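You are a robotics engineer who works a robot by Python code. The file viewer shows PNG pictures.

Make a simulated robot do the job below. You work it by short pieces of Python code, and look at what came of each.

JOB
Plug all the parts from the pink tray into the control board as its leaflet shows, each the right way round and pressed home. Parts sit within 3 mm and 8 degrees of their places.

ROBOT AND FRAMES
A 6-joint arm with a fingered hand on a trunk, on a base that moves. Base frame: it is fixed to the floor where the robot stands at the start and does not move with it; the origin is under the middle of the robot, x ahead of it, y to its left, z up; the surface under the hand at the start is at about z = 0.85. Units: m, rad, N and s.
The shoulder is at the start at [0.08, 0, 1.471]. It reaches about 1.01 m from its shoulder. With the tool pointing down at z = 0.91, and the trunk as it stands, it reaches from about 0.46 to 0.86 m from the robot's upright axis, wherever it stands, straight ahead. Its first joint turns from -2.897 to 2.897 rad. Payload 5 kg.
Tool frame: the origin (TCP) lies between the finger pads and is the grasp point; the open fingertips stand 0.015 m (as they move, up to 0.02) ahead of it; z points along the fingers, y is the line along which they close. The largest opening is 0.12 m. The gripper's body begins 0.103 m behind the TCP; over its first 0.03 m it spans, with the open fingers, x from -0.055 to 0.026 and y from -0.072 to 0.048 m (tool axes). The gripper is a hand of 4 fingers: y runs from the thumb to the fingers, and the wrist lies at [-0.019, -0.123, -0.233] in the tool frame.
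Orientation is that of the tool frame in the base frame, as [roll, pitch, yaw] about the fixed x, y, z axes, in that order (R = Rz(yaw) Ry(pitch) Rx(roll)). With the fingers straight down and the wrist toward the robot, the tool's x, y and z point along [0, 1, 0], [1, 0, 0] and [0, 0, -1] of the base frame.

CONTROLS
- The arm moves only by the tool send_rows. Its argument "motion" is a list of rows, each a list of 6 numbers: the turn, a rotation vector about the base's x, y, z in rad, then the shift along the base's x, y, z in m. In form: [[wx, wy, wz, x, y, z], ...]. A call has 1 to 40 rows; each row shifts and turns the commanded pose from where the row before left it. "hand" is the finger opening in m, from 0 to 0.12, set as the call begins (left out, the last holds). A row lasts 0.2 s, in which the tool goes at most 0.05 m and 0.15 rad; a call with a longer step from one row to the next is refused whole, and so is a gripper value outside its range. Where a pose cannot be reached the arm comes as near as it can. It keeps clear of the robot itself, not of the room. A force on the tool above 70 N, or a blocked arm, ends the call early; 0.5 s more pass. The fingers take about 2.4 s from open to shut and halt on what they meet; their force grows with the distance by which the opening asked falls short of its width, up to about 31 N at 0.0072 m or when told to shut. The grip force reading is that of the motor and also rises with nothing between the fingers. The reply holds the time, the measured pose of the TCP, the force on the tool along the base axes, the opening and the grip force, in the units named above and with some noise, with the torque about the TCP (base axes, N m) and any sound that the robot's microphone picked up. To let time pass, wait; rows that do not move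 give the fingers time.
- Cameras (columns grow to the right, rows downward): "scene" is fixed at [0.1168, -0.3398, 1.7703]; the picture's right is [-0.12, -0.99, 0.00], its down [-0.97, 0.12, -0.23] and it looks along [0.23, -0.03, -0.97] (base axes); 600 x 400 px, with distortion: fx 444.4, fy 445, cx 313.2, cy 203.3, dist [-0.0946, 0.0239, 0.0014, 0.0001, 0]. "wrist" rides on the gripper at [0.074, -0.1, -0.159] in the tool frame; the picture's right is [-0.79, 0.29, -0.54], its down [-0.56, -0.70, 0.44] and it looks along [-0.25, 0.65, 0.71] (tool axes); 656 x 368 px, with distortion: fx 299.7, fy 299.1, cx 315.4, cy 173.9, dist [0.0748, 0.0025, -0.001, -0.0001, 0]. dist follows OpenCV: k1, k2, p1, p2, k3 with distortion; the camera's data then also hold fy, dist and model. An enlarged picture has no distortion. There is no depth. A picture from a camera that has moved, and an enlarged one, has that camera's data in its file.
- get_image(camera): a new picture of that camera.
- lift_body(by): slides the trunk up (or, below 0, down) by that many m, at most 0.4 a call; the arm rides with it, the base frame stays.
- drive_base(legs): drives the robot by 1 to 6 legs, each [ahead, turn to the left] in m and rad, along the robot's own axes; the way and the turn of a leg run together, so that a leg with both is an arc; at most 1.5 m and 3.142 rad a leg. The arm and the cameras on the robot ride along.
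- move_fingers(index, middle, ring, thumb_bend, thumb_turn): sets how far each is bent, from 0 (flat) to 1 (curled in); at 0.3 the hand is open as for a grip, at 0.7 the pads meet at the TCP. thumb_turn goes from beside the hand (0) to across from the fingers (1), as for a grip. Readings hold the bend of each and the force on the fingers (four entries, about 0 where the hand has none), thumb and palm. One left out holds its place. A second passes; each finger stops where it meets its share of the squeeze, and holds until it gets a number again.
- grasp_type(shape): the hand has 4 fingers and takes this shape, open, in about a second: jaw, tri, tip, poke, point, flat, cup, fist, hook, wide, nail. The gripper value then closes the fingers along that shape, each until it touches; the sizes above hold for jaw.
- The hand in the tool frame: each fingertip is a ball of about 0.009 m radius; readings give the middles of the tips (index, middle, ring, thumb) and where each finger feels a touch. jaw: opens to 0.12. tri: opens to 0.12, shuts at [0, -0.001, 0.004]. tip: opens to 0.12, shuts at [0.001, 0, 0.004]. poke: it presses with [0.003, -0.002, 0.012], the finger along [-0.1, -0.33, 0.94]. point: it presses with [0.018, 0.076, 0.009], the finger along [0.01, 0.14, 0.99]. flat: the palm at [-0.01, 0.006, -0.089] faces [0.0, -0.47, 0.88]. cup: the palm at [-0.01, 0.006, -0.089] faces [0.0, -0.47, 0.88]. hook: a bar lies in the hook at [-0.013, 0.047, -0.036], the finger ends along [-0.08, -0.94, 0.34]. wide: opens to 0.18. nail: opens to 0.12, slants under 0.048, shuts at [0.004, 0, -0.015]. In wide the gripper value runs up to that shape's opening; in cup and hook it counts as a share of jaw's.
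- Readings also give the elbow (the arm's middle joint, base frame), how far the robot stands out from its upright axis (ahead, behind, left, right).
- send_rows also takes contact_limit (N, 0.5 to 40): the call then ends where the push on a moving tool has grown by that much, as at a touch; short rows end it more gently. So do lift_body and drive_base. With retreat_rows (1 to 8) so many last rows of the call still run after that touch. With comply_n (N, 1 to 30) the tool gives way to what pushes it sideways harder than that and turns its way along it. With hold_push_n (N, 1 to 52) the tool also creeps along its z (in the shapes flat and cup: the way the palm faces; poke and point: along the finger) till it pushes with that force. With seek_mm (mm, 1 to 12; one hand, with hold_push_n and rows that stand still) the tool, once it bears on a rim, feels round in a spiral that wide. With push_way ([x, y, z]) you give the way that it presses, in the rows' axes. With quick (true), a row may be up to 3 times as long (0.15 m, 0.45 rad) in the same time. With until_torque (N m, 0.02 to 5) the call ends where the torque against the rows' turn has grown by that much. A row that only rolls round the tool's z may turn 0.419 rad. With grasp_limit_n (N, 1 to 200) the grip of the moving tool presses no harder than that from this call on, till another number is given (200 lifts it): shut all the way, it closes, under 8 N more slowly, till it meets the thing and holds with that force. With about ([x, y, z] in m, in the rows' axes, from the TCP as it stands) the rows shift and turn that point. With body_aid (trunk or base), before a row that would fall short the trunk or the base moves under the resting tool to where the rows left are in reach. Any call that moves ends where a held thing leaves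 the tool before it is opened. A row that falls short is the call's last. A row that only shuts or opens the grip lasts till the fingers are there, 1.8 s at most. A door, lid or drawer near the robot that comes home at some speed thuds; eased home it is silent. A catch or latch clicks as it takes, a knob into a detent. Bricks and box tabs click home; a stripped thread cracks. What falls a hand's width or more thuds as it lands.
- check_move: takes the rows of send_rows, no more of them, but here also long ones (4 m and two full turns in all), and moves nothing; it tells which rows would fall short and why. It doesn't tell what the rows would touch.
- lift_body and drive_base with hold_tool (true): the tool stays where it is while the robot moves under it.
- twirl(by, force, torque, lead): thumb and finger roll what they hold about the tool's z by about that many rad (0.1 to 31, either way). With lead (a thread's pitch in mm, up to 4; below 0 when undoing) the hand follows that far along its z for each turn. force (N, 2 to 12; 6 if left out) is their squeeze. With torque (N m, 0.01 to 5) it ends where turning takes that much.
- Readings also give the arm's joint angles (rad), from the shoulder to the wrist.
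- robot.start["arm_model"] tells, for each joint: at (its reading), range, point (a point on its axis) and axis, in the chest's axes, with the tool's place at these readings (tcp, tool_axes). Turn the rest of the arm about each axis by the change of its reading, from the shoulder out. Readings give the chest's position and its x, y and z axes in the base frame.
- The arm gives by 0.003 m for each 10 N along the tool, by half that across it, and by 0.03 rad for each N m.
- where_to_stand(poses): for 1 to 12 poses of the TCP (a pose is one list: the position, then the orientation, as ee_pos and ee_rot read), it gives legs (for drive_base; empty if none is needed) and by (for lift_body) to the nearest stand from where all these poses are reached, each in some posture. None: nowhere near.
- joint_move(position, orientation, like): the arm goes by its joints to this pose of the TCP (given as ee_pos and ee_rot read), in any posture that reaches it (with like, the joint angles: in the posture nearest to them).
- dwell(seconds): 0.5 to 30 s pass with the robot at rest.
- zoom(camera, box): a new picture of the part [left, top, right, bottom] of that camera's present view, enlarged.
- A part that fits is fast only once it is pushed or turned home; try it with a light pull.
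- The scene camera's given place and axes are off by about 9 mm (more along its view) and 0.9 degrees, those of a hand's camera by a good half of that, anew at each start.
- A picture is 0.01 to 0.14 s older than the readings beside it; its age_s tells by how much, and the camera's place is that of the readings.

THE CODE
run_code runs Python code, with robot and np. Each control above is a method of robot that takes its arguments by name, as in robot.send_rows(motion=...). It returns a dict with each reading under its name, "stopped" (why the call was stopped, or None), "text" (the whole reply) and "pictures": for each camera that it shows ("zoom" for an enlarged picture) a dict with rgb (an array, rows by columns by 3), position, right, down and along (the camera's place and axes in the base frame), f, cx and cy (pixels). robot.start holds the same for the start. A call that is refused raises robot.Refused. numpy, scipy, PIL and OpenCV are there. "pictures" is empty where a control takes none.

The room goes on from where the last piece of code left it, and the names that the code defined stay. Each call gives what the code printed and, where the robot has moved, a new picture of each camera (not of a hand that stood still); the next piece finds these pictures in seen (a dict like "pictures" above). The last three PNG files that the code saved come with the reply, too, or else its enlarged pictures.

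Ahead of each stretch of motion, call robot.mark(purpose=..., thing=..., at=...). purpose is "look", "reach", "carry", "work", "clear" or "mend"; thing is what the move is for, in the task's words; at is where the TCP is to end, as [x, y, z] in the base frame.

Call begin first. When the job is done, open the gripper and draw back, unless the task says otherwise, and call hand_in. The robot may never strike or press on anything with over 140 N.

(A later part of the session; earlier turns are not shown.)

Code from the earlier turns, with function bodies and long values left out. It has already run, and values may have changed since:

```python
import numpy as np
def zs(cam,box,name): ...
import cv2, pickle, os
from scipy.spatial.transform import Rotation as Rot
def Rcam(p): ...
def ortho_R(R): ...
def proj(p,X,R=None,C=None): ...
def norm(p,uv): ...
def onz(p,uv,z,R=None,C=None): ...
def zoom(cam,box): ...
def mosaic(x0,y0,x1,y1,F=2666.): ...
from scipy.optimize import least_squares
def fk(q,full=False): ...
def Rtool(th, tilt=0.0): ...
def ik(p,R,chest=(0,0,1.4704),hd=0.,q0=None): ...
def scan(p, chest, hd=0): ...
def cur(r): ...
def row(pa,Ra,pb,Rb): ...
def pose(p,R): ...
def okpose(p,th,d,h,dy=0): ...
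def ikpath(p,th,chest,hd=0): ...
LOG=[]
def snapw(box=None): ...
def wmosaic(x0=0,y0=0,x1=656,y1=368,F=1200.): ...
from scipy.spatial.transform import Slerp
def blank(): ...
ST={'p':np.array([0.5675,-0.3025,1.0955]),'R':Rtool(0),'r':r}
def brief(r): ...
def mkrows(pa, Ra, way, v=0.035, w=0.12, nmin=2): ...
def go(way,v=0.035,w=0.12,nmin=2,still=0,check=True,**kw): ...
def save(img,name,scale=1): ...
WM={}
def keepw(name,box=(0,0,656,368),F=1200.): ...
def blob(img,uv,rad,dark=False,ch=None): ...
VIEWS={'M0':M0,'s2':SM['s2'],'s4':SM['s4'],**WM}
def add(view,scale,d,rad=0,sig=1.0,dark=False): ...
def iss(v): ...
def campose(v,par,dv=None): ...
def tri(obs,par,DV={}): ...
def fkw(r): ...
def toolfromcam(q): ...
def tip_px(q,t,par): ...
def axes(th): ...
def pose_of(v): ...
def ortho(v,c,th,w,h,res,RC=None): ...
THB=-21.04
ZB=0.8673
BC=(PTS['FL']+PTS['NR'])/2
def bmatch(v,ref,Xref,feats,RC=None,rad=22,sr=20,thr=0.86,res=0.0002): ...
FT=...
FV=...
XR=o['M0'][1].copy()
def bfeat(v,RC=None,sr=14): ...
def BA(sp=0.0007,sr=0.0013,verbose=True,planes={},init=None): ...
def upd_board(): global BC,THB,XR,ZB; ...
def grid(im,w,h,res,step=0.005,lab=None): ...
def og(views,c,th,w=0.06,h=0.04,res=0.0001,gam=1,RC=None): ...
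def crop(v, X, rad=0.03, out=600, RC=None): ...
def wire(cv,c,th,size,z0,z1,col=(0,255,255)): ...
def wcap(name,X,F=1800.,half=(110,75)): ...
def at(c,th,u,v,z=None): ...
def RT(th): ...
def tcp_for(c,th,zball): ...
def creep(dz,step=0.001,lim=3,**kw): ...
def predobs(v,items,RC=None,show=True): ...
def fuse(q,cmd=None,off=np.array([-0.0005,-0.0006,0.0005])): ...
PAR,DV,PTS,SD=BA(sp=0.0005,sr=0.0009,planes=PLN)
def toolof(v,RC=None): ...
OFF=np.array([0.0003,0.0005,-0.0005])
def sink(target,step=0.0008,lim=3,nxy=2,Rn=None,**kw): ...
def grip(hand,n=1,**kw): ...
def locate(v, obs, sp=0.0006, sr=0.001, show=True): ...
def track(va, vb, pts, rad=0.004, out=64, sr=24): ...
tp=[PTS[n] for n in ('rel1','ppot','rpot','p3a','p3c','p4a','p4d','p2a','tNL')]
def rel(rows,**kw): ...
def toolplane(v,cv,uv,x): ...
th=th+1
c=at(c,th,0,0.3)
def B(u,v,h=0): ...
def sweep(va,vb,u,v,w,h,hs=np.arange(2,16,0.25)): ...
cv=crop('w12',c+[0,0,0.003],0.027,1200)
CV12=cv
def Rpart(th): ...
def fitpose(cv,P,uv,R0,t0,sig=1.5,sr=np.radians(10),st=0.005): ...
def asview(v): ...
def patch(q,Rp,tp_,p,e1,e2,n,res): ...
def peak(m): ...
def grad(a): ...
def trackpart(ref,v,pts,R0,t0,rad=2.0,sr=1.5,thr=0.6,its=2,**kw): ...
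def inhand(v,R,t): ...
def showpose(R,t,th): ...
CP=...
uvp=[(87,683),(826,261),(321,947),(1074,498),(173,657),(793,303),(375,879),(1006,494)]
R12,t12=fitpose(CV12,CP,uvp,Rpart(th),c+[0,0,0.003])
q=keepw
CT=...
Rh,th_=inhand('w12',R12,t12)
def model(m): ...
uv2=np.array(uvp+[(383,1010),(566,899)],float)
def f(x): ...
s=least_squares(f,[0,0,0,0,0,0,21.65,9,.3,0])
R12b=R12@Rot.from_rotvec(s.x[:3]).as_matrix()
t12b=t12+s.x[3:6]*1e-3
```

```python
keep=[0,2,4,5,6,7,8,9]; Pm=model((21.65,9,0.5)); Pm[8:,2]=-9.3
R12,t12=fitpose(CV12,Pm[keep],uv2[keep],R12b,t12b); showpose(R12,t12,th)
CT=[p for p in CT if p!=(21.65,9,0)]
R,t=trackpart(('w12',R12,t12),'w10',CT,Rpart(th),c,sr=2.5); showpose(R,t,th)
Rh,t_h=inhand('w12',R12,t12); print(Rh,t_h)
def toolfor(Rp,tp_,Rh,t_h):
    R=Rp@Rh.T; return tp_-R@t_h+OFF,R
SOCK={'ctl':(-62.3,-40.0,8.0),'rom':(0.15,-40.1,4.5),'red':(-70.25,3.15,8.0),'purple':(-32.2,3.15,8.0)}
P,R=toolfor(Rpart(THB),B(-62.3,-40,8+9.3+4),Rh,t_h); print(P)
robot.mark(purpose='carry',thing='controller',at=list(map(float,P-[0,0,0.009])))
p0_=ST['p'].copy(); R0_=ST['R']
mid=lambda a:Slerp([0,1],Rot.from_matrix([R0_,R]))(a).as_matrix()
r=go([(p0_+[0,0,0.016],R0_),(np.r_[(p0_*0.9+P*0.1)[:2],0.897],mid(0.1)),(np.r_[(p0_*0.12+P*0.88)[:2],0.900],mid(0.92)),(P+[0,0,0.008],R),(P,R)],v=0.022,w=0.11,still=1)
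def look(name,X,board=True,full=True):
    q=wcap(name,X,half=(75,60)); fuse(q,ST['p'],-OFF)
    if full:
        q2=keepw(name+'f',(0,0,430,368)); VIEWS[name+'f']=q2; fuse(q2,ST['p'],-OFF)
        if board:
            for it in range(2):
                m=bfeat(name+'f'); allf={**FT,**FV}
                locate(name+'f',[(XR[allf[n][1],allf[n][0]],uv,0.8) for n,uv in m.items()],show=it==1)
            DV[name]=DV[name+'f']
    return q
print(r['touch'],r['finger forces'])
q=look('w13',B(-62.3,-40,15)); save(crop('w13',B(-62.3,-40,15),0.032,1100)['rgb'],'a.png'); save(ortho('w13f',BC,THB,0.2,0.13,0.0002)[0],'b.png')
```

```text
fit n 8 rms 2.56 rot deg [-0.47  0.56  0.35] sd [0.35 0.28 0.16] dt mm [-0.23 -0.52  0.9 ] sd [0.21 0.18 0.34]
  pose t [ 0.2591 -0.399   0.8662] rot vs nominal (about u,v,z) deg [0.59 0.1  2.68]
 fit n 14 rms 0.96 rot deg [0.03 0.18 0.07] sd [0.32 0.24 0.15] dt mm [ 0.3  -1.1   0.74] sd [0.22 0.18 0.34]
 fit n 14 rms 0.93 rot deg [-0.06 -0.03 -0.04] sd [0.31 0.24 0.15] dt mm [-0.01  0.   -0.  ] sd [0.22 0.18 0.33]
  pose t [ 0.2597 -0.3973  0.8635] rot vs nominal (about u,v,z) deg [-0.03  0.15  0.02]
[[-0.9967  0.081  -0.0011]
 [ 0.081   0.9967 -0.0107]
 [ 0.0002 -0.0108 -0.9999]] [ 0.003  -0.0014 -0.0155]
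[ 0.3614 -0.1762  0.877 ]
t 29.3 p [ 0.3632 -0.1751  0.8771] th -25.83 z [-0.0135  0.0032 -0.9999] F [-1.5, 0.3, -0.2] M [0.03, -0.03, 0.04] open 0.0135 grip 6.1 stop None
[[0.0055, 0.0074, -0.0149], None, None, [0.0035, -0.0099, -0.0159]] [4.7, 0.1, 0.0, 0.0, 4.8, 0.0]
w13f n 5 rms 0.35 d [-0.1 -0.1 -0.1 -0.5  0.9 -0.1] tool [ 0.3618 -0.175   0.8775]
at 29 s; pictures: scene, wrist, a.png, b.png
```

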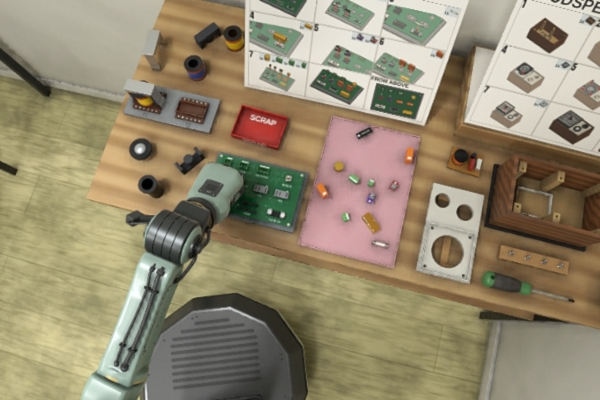

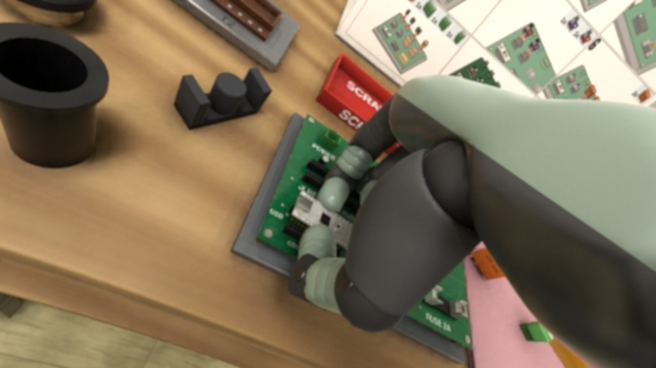

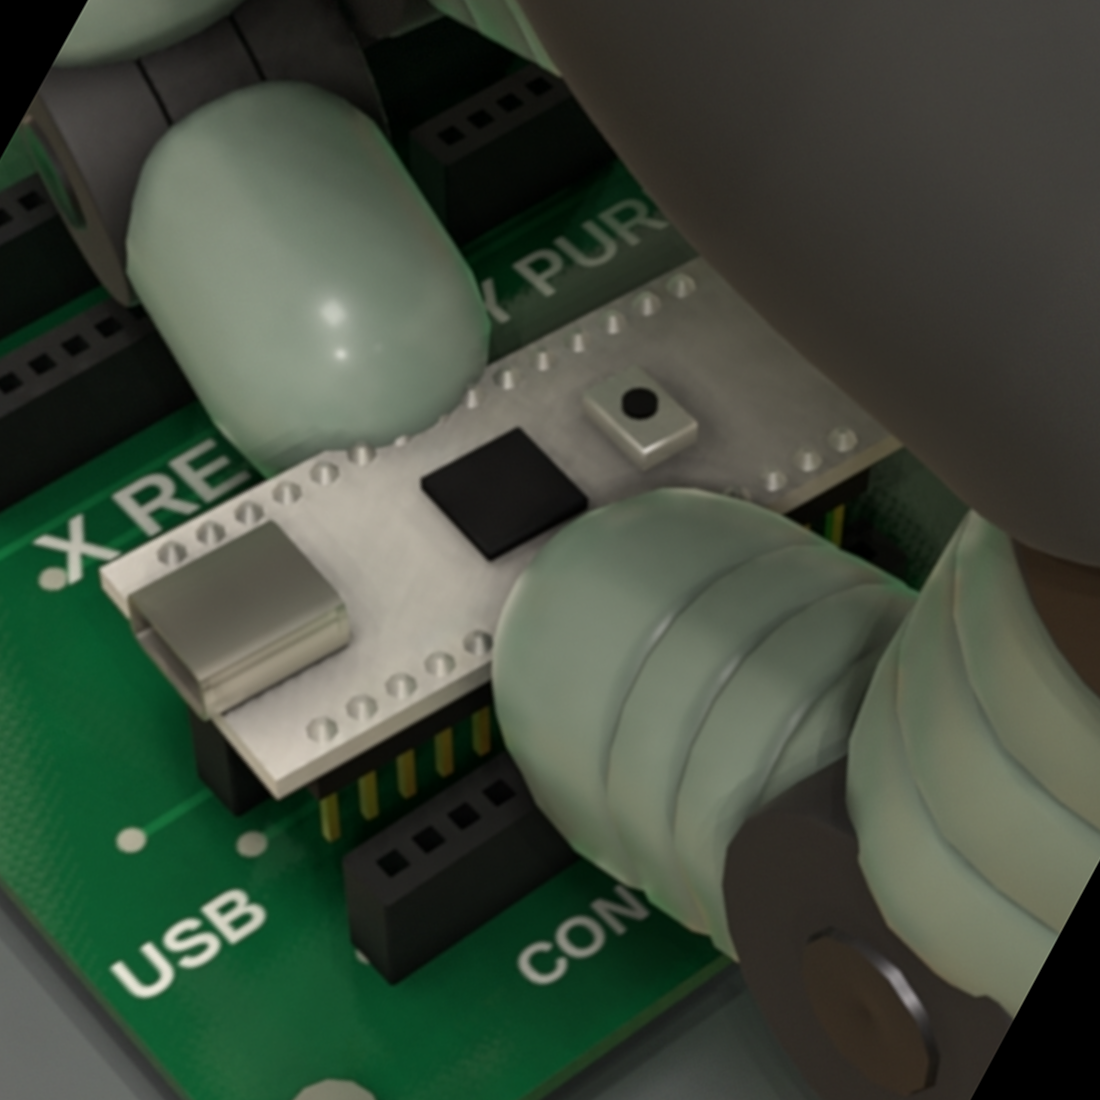

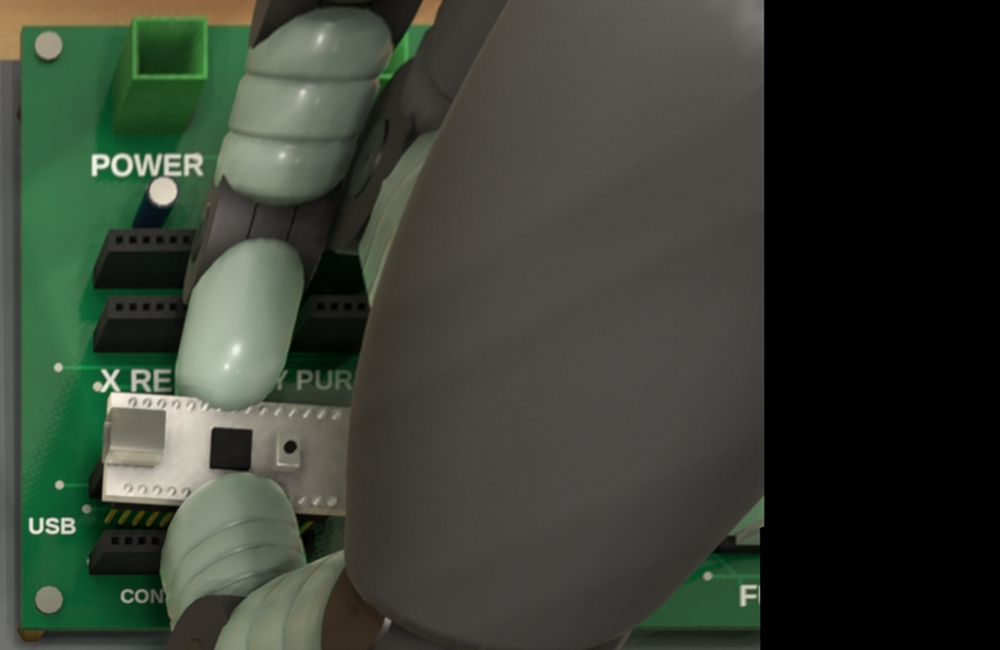

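```python
def reloc(name):
    allf={**FT,**FV}
    for it in range(2):
        m=bfeat(name+'f'); locate(name+'f',[(XR[allf[n][1],allf[n][0]],uv,0.8) for n,uv in m.items()]+EXTRA.get(name,[]),show=it==1)
    DV[name]=DV[name+'f']; return m
EXTRA={}
CV13=crop('w13',B(-62.3,-40,15),0.032,1100)
def cv2view(cv,uv,v):
    d=Rcam(cv)@np.r_[(np.array(uv,float)-cv['cx'])/cv['f'],1]; return proj(VIEWS[v],cv['position']+d*0.2,*pose_of(v))
uv13=np.array([cv2view(CV13,u,'w13') for u in [(101,571),(273,781),(173,552),(681,286),(322,728),(844,439),(333,837),(483,751)]])
hol=np.array([cv2view(CV13,u,'w13') for u in [(392,862),(499,791)]])
q2=keepw('w13f',(0,0,520,368)); VIEWS['w13f']=q2; fuse(q2,ST['p'],-OFF)
print(list(reloc('w13')))
def toB(X): return Rpart(THB).T@(np.array(X)-BC)*1e3
for h in (7.5,8,8.5): print(h,[toB(onz(asview('w13'),u[None],ZB+h*1e-3)[0]).round(2) for u in hol])
P13,Rt=toolof('w13')
R13,t13=fitpose(asview('w13'),Pm[keep],uv13,Rt@Rh,P13+Rt@t_h,sig=1.); showpose(R13,t13,THB); print(toB(t13),inhand('w13',R13,t13))
R,t=trackpart(('w12',R12,t12),'w13',CT,R13,t13); showpose(R,t,THB); print(toB(t))
```

```text
w13f n 8 rms 0.37 d [ 0.4 -0.5 -0.5 -0.5  0.8 -0.3] tool [ 0.3619 -0.175   0.8773]
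['b_112_165', 'b_760_598', 'b_800_598', 'b_845_598', 'b_usb', 'b_ctl', 'b_v1', 'b_v2']
7.5 [array([-79.86, -47.38,   7.5 ]), array([-72.09, -47.37,   7.5 ])]
8 [array([-80.06, -47.66,   8.  ]), array([-72.31, -47.66,   8.  ])]
8.5 [array([-80.25, -47.95,   8.5 ]), array([-72.52, -47.94,   8.5 ])]
 fit n 8 rms 0.93 rot deg [-1.36  0.78 -3.64] sd [0.47 0.37 0.26] dt mm [-0.65  0.1  -0.03] sd [0.19 0.3  0.44]
  pose t [ 0.3624 -0.1712  0.8929] rot vs nominal (about u,v,z) deg [-1.47  0.68 -3.59]
[-64.8243 -39.7937  21.0558] (array([[-0.9998,  0.0177, -0.0136],
       [ 0.0175,  0.9998,  0.0137],
       [ 0.0138,  0.0135, -0.9998]]), array([ 0.0036, -0.0014, -0.0155]))
 fit n 10 rms 4.01 rot deg [ 1.36 -0.72 -0.14] sd [0.48 0.46 0.28] dt mm [ 0.39  0.67 -0.76] sd [0.24 0.42 0.57]
 fit n 10 rms 0.92 rot deg [-0.04  0.21  0.15] sd [0.49 0.46 0.27] dt mm [-0.15 -0.23  0.32] sd [0.25 0.43 0.58]
  pose t [ 0.3627 -0.1716  0.8924] rot vs nominal (about u,v,z) deg [-0.17  0.12 -3.58]
[-64.5602 -39.3926  20.5996]
at 29 s; pictures: 640_zoom.png, 641_zoom.png, 642_zoom.png
```

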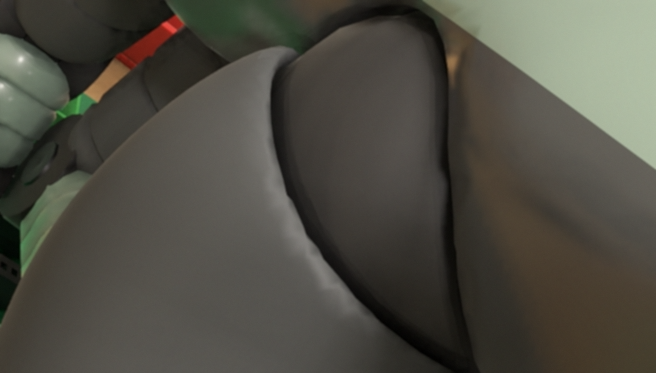

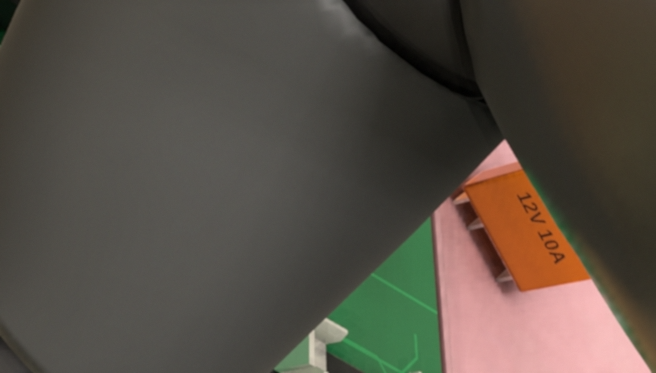

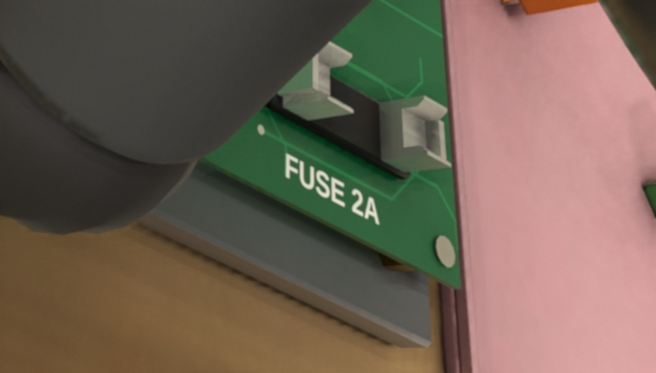

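```python
def servo(v,R,t,Rd,td,yawonly=True):
    dR=Rd@R.T
    if yawonly: dR=Rot.from_rotvec([0,0,Rot.from_matrix(dR).as_rotvec()[2]]).as_matrix()
    P=toolof(v)[0]; return ST['p']+(td-t)+(dR-np.eye(3))@(P-t),dR@ST['R']
def look(name,X,board=True):
    q=wcap(name,X,half=(75,60)); fuse(q,ST['p'],-OFF)
    q2=keepw(name+'f',(0,0,520,368)); VIEWS[name+'f']=q2; fuse(q2,ST['p'],-OFF)
    if board: reloc(name)
    return q
def report(R,t): print('  board uvh',toB(t).round(2),'rot',np.degrees(Rot.from_matrix(Rpart(THB).T@R).as_rotvec()).round(2))
R13=Rot.from_matrix([R13,R]).mean().as_matrix(); t13=(t13+t)/2; report(R13,t13)
Rh,t_h=inhand('w13',R13,t13)
P,R=servo('w13',R13,t13,Rpart(THB),B(-62.3,-40,8+9.3+1.0))
r=go([(P,R)],nmin=3,still=2)
def partnow(name,ref,pts,**kw):
    P,Rt=toolof(name); R,t=trackpart(ref,name,pts,Rt@Rh,P+Rt@t_h,**kw); report(R,t); return R,t
q=look('w14',B(-62.3,-40,15)); R14,t14=partnow('w14',('w13',R13,t13),CT); print(inhand('w14',R14,t14),r['touch'])
save(crop('w14',B(-62.3,-40,15),0.032,1100)['rgb'],'a.png')
```

```text
board uvh [-64.69 -39.59  20.83] rot [-0.82  0.4  -3.59]
t 30.3 p [ 0.362  -0.1775  0.8752] th -22.28 z [-0.0078  0.001  -1.    ] F [0.0, -0.1, 2.5] M [0.01, 0.0, -0.05] open 0.0133 grip 6.2 stop None
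w14f n 10 rms 0.89 d [-0.  -0.1 -0.6 -0.7  1.   0.4] tool [ 0.3602 -0.1777  0.8753]
 fit n 13 rms 8.62 rot deg [-0.16  2.3   2.23] sd [0.42 0.38 0.22] dt mm [ 0.74  0.39 -0.28] sd [0.26 0.4  0.56]
 fit n 13 rms 1.03 rot deg [-0.72 -0.09  0.11] sd [0.33 0.3  0.18] dt mm [ 0.16  0.11 -0.19] sd [0.21 0.31 0.44]
  board uvh [-60.64 -39.98  18.26] rot [-1.5   2.57  2.31]
(array([[-0.9971,  0.0592, -0.0469],
       [ 0.0584,  0.9981,  0.0188],
       [ 0.0479,  0.016 , -0.9987]]), array([ 0.0027, -0.0006, -0.0148])) [[0.004, 0.0072, -0.0153], None, None, [0.0045, -0.0108, -0.0164]]
at 30 s; pictures: scene, wrist, a.png
```

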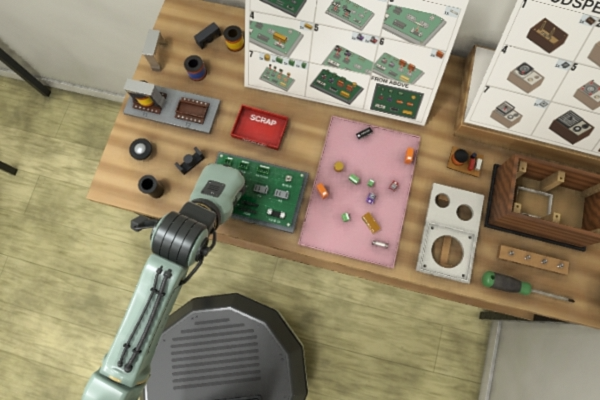

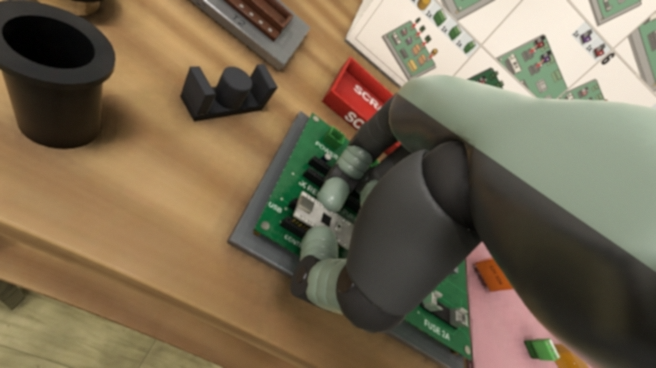

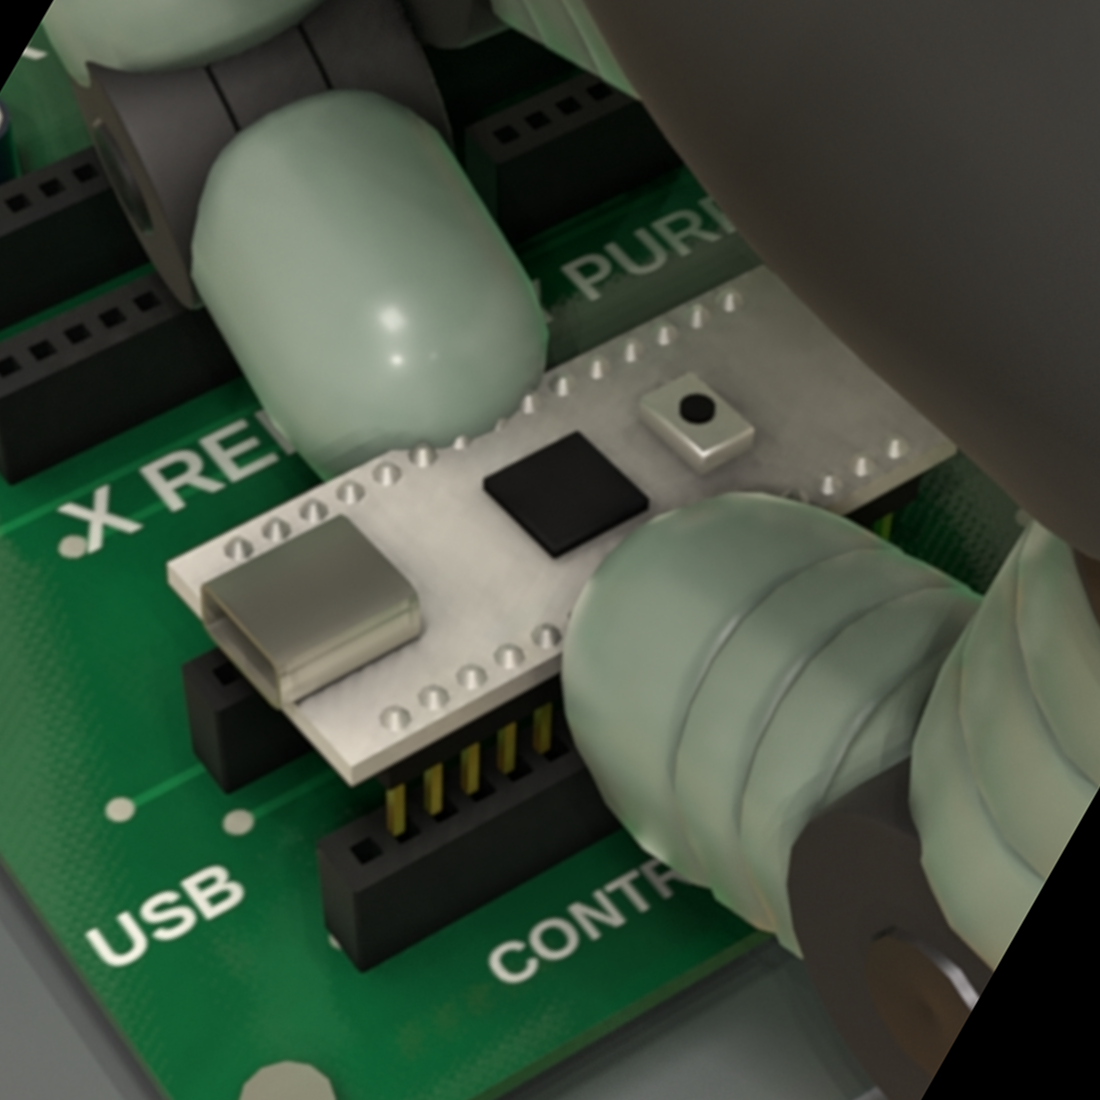

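```python
print(r['text']); print(ST['p']); print(LOG[-2].get('mean force'))
CV=crop('w14',B(-62.3,-40,15),0.032,1100)
Pk=np.vstack([Pm[keep],[(21.65,-9,0),(21.65,9,0)]])
uv=np.array([cv2view(CV,u,'w14') for u in [(167,566),(349,768),(238,549),(730,301),(395,717),(896,448),(397,833),(543,750),(957,449),(762,264)]])
R,t=fitpose(asview('w14'),Pk[:9],uv[:9],R14,t14,sig=1.); report(R,t)
print(toB(onz(asview('w14'),cv2view(CV,(367,850),'w14')[None],ZB+0.008)[0]),toB(onz(asview('w14'),cv2view(CV,(229,674),'w14')[None],ZB+0.008)[0]))
z=zoom('scene',[200,170,260,210]); save(z['rgb'],'b.png')
a=crop('w13',toolof('w13')[0]+toolof('w13')[1]@t_h,0.03,700)['rgb']; b=crop('w14',toolof('w14')[0]+toolof('w14')[1]@t_h,0.03,700)['rgb']; c12=crop('w12',toolof('w12')[0]+toolof('w12')[1]@t_h,0.03,700)['rgb']
save(np.hstack([np.dstack([a.mean(2),b.mean(2),b.mean(2)]),np.dstack([c12.mean(2)*1.3,a.mean(2),a.mean(2)]).clip(0,255)]).astype(np.uint8),'a.png')
```

```text
clock: 30.3
ee_pos: [0.362, -0.1775, 0.8752]
ee_rot: [-3.134, 0.002, 1.182]
contact_force: [0.0, -0.1, 2.5]
mean force: [-0.48, 0.36, 1.04]
moment: [0.01, 0.0, -0.05]
opening: 0.0133
grip_force: 6.2
shape: nail
bend: [0.74, 1.0, 1.0, 0.48, 1.0]
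finger forces: [4.8, 0.0, 0.1, 0.1, 5.4, 0.0]
fingertips: [[0.0052, 0.0133, -0.0154], [-0.0109, -0.0018, -0.0693], [-0.0327, -0.0048, -0.0765], [0.0026, -0.018, -0.0169]]
touch: [[0.004, 0.0072, -0.0153], -, -, [0.0045, -0.0108, -0.0164]]
joint angles: [0.555, -0.227, 0.0, 2.039, 0.103, -1.183, -0.175]
elbow: [-0.0443, 0.0273, 1.0684]
joints allow a turn about the tool's z of: [1.745, -1.571]
trunk travel left (down, up): [-0.75, 0.09]
robot x, y, heading: [-0.0816, 0.0007, 0.001]
stands out: [0.509, 0.296, 0.338, 0.338]
chest position: [-0.0792, 0.0004, 1.4719]
chest axes: [[1.0, 0.0, 0.0002], [0.0, 1.0, -0.0001], [-0.0002, 0.0001, 1.0]]
[ 0.3604 -0.1783  0.8745]
None
 fit n 9 rms 1.80 rot deg [-0.42  1.33  0.49] sd [0.46 0.34 0.25] dt mm [-0.67 -0.86  0.94] sd [0.21 0.29 0.44]
  board uvh [-61.23 -40.83  19.24] rot [-1.94  3.9   2.79]
[-80.0157 -47.7244   8.    ] [-80.0778 -32.4855   8.    ]
at 30 s; pictures: b.png, a.png
```

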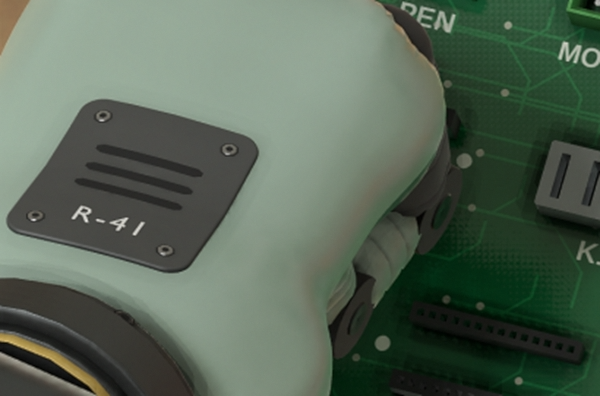

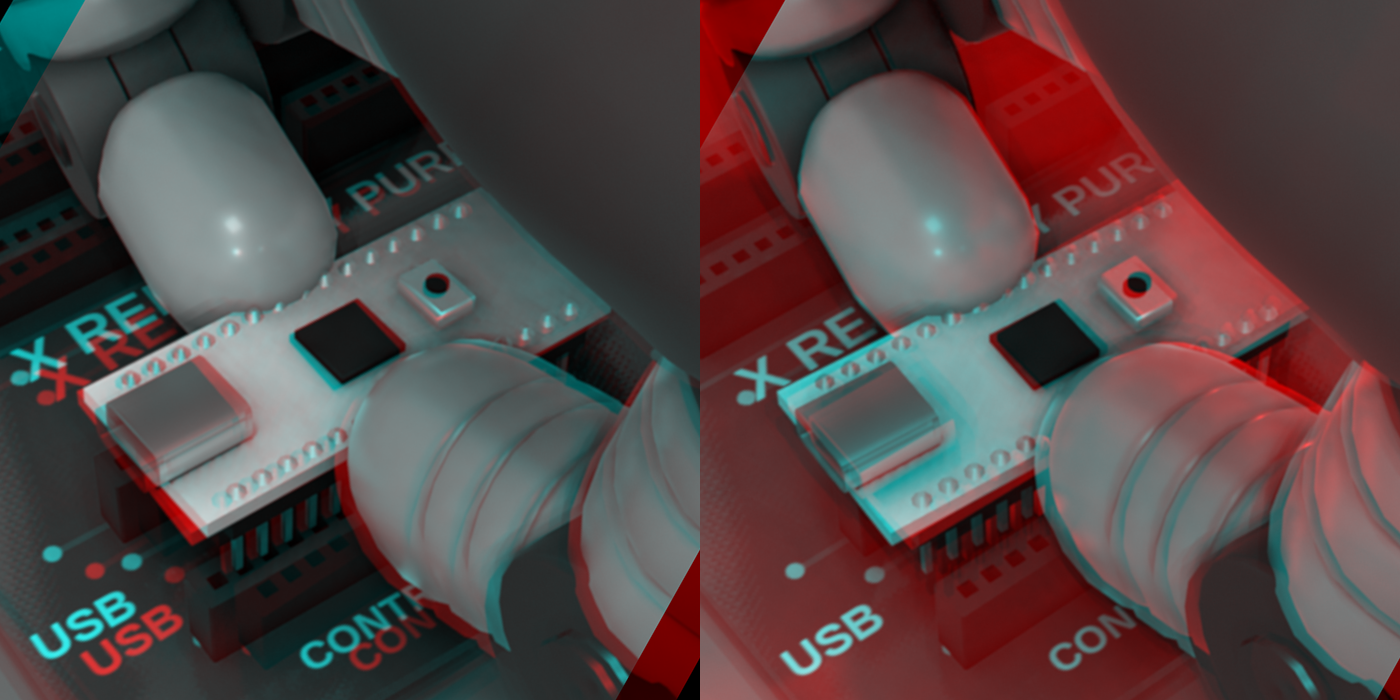

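```python
R14=Rot.from_matrix([R14,R]).mean().as_matrix(); t14=(t14*0.6+t*0.4); report(R14,t14)
Rh,t_h=inhand('w14',R14,t14)
P,R=servo('w14',R14,t14,Rpart(THB),B(-62.3,-40,8+9.3+1.2),yawonly=False)
r=go([(P,R)],nmin=3,still=2); print(r['mean force'],r['fingertips'][0],r['fingertips'][3],r['touch'])
q=look('w15',B(-62.3,-40,15)); R15,t15=partnow('w15',('w13',R13,t13),CT); print(inhand('w15',R15,t15))
save(crop('w15',B(-62.3,-40,15),0.032,1100)['rgb'],'a.png')
```

```text
board uvh [-60.88 -40.32  18.65] rot [-1.72  3.24  2.55]
t 31.4 p [ 0.3625 -0.177   0.8756] th -24.94 z [-0.0005 -0.0615 -0.9981] F [-1.3, 0.7, -0.2] M [0.01, -0.02, 0.0] open 0.0134 grip 5.4 stop None
[-1.03, 0.19, 0.8] [0.0052, 0.0133, -0.0154] [0.0026, -0.018, -0.0169] [[0.0047, 0.0074, -0.0159], None, None, [0.0028, -0.0099, -0.0159]]
w15f n 9 rms 0.29 d [-0.1 -0.2 -0.3 -0.8  0.9  0.1] tool [ 0.3607 -0.1772  0.8755]
 fit n 10 rms 0.78 rot deg [-0.88 -5.97  0.22] sd [0.47 0.44 0.24] dt mm [ 0.82  0.56 -0.94] sd [0.28 0.51 0.6 ]
 fit n 12 rms 0.58 rot deg [0.07 0.54 0.45] sd [0.36 0.32 0.2 ] dt mm [-0.33 -0.44  0.6 ] sd [0.2  0.36 0.43]
  board uvh [-61.98 -40.21  18.36] rot [-0.67 -5.25  0.52]
(array([[-0.9965,  0.0754,  0.0372],
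       [ 0.0765,  0.9966,  0.031 ],
       [-0.0347,  0.0337, -0.9988]]), array([ 0.0025, -0.0008, -0.0148]))
at 31 s; pictures: scene, wrist, a.png
```

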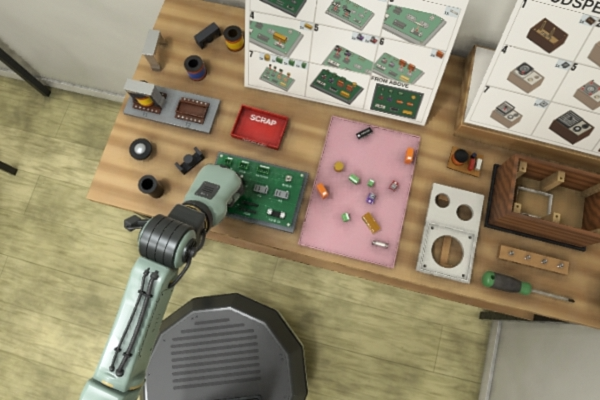

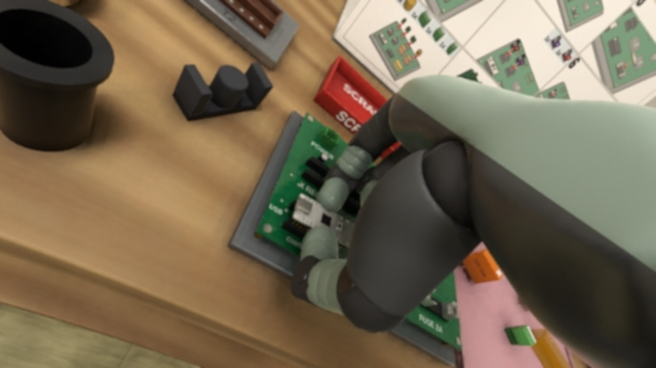

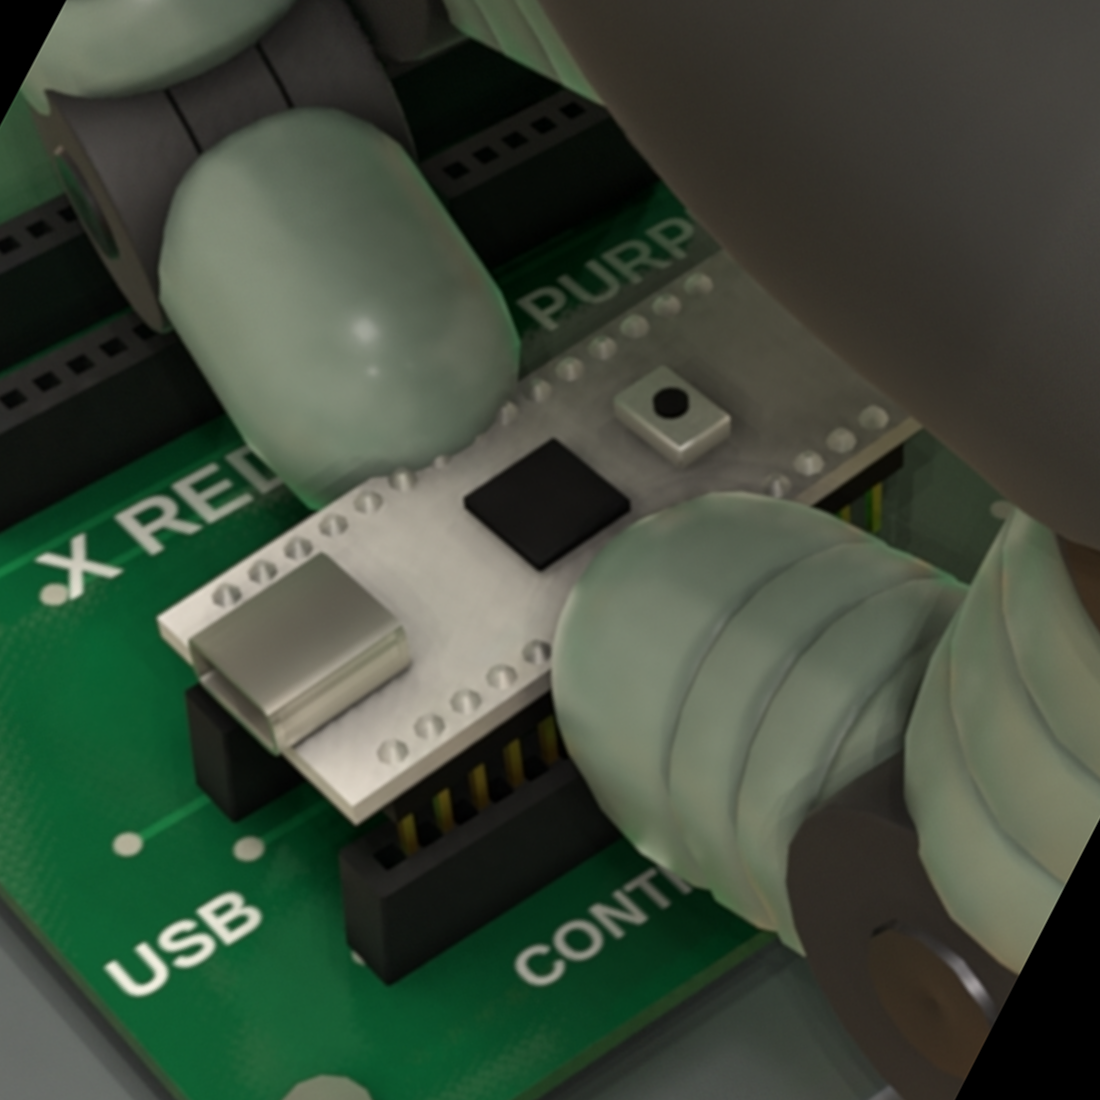

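```python
Rh,t_h=inhand('w15',R15,t15)
P,R=servo('w15',R15,t15,Rpart(THB),B(-62.3,-40,8+10+1.8),yawonly=False)
r=go([(ST['p']+[0,0,0.0015],ST['R']),(P,R)],nmin=3,still=2); print(r['mean force'],r['fingertips'][0],r['fingertips'][3],r['touch'],r['finger forces'])
q=look('w16',B(-62.3,-40,15)); R16,t16=partnow('w16',('w13',R13,t13),CT); print(inhand('w16',R16,t16))
cv=crop('w16',B(-62.3,-40,15),0.032,1100)
def dots(cv,Xs,col=(255,0,0)):
    for X in Xs: cv2.circle(cv['rgb'],tuple(map(int,np.round(proj(cv,X)))),2,col,-1)
dots(cv,[B(-62.3-17.78+2.54*i,-47.62,8) for i in range(4)]+[B(-62.3-17.78,-47.62,8+k_*0.5) for k_ in range(1,6)])
dots(cv,[R16@np.array([-17.78+2.54*i,-7.62,-10])*1e-3+t16 for i in range(4)],(0,255,255))
save(cv['rgb'],'a.png')
```

```text
t 32.6 p [ 0.363  -0.1773  0.8757] th -25.48 z [ 0.0404  0.0184 -0.999 ] F [-1.2, 0.4, 0.4] M [0.0, -0.01, -0.04] open 0.0133 grip 6.0 stop None
[-1.46, 0.06, 0.34] [0.0052, 0.0133, -0.0154] [0.0044, -0.0196, -0.0172] [[0.0045, 0.0072, -0.0147], None, None, [0.0043, -0.0111, -0.016]] [4.1, 0.0, 0.1, 0.0, 5.2, 0.1]
w16f n 9 rms 0.25 d [ 0.  -0.2 -0.4 -1.   0.8  0.1] tool [ 0.3616 -0.1765  0.8764]
 fit n 12 rms 1.05 rot deg [-1.63 -2.28 -3.41] sd [0.47 0.35 0.22] dt mm [-0.4   0.11 -0.66] sd [0.23 0.34 0.47]
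 fit n 13 rms 1.05 rot deg [ 0.51 -0.34 -0.31] sd [0.4  0.32 0.21] dt mm [ 0.23  0.46 -0.57] sd [0.2  0.29 0.41]
  board uvh [-61.82 -39.19  18.19] rot [-1.27 -2.88 -3.56]
(array([[-0.9964,  0.0097,  0.0838],
       [ 0.0137,  0.9987,  0.0484],
       [-0.0832,  0.0493, -0.9953]]), array([ 0.0026, -0.0003, -0.0135]))
at 33 s; pictures: scene, wrist, a.png
```

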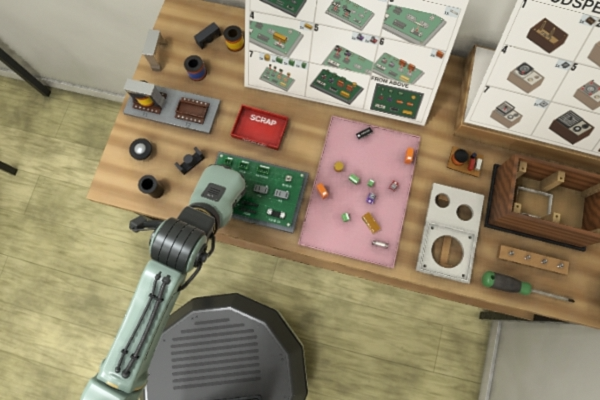

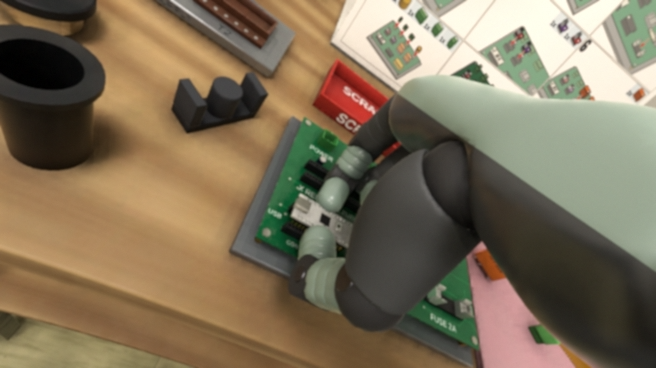

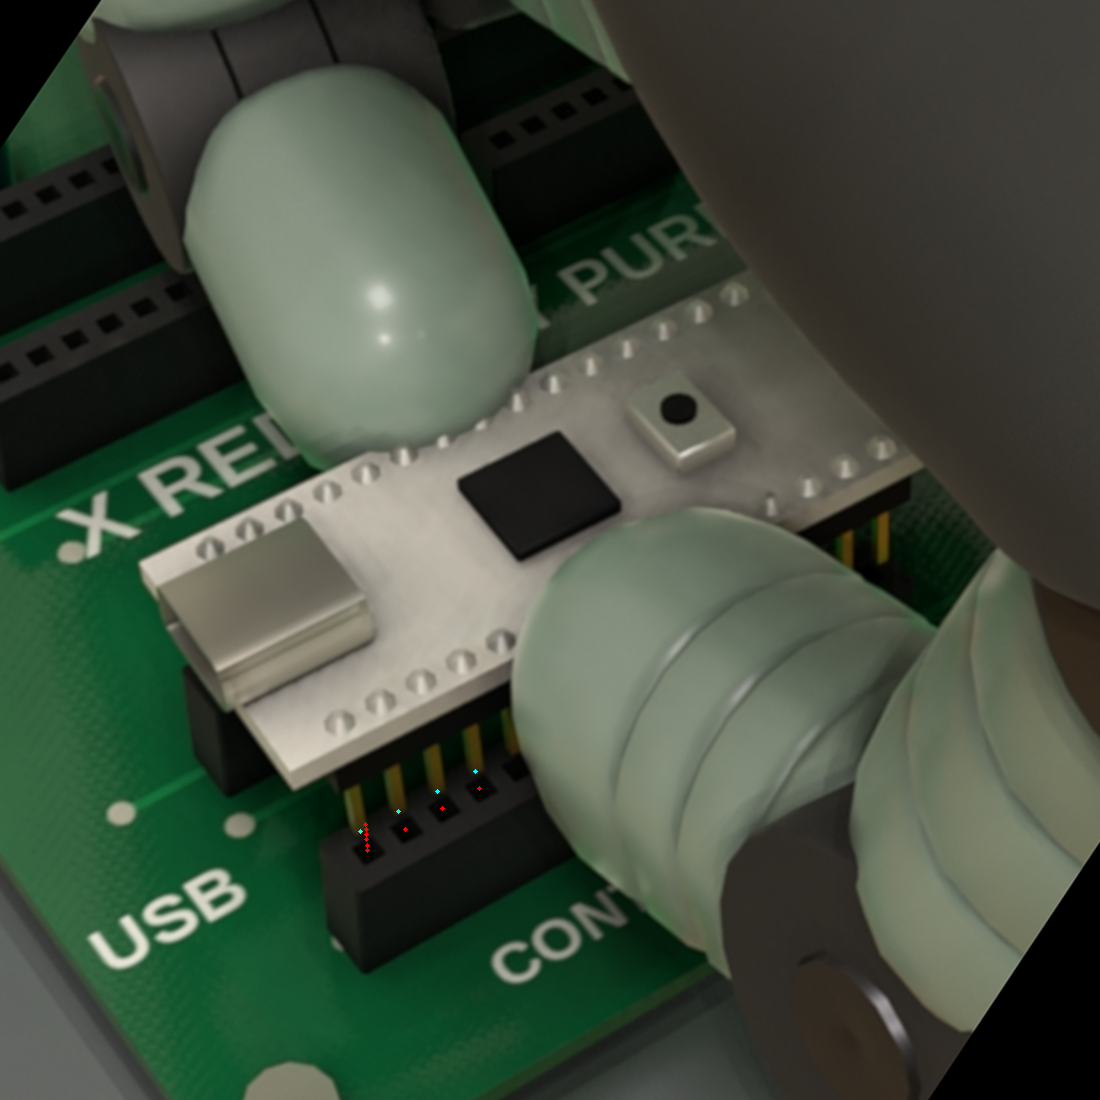

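```python
def bright(im,g=0.5): return (255*(im/255.)**g).astype(np.uint8)
ims=[]
for v,R_,t_ in (('w14',R14,t14),('w15',R15,t15),('w16',R16,t16)):
    row_=[]
    for uu in (-17.78,17.78):
        cv=crop(v,B(-62.3+uu,-47.62,10),0.008,450); cv['rgb']=bright(cv['rgb'],0.45)
        dots(cv,[B(-62.3-17.78+2.54*i,-47.62,8) for i in range(15)])
        dots(cv,[R_@np.array([-17.78+2.54*i,-7.62,z_])*1e-3+t_ for i in range(15) for z_ in (-10,0.5)],(0,255,255)); row_.append(cv['rgb'])
    ims.append(np.vstack(row_))
save(np.hstack(ims),'a.png')
save(bright(WM['w16f']['rgb'],0.7),'b.png',0.7)
print(r['text'])
```

```text
clock: 32.6
ee_pos: [0.363, -0.1773, 0.8757]
ee_rot: [3.113, -0.034, 1.127]
contact_force: [-1.2, 0.4, 0.4]
mean force: [-1.46, 0.06, 0.34]
moment: [0.0, -0.01, -0.04]
opening: 0.0133
grip_force: 6.0
shape: nail
bend: [0.74, 1.0, 1.0, 0.48, 1.0]
finger forces: [4.1, 0.0, 0.1, 0.0, 5.2, 0.1]
fingertips: [[0.0052, 0.0133, -0.0154], [-0.0109, -0.0018, -0.0693], [-0.0327, -0.0048, -0.0765], [0.0044, -0.0196, -0.0172]]
touch: [[0.0045, 0.0072, -0.0147], -, -, [0.0043, -0.0111, -0.016]]
joint angles: [0.557, -0.251, 0.0, 2.047, 0.106, -1.129, -0.115]
elbow: [-0.0552, 0.0362, 1.0663]
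joints allow a turn about the tool's z of: [1.745, -1.745]
trunk travel left (down, up): [-0.75, 0.09]
robot x, y, heading: [-0.0816, 0.0007, 0.001]
stands out: [0.507, 0.296, 0.338, 0.338]
chest position: [-0.0791, 0.0003, 1.4719]
chest axes: [[1.0, 0.0, 0.0001], [0.0, 1.0, 0.0], [-0.0001, 0.0, 1.0]]
at 33 s; pictures: a.png, b.png
```

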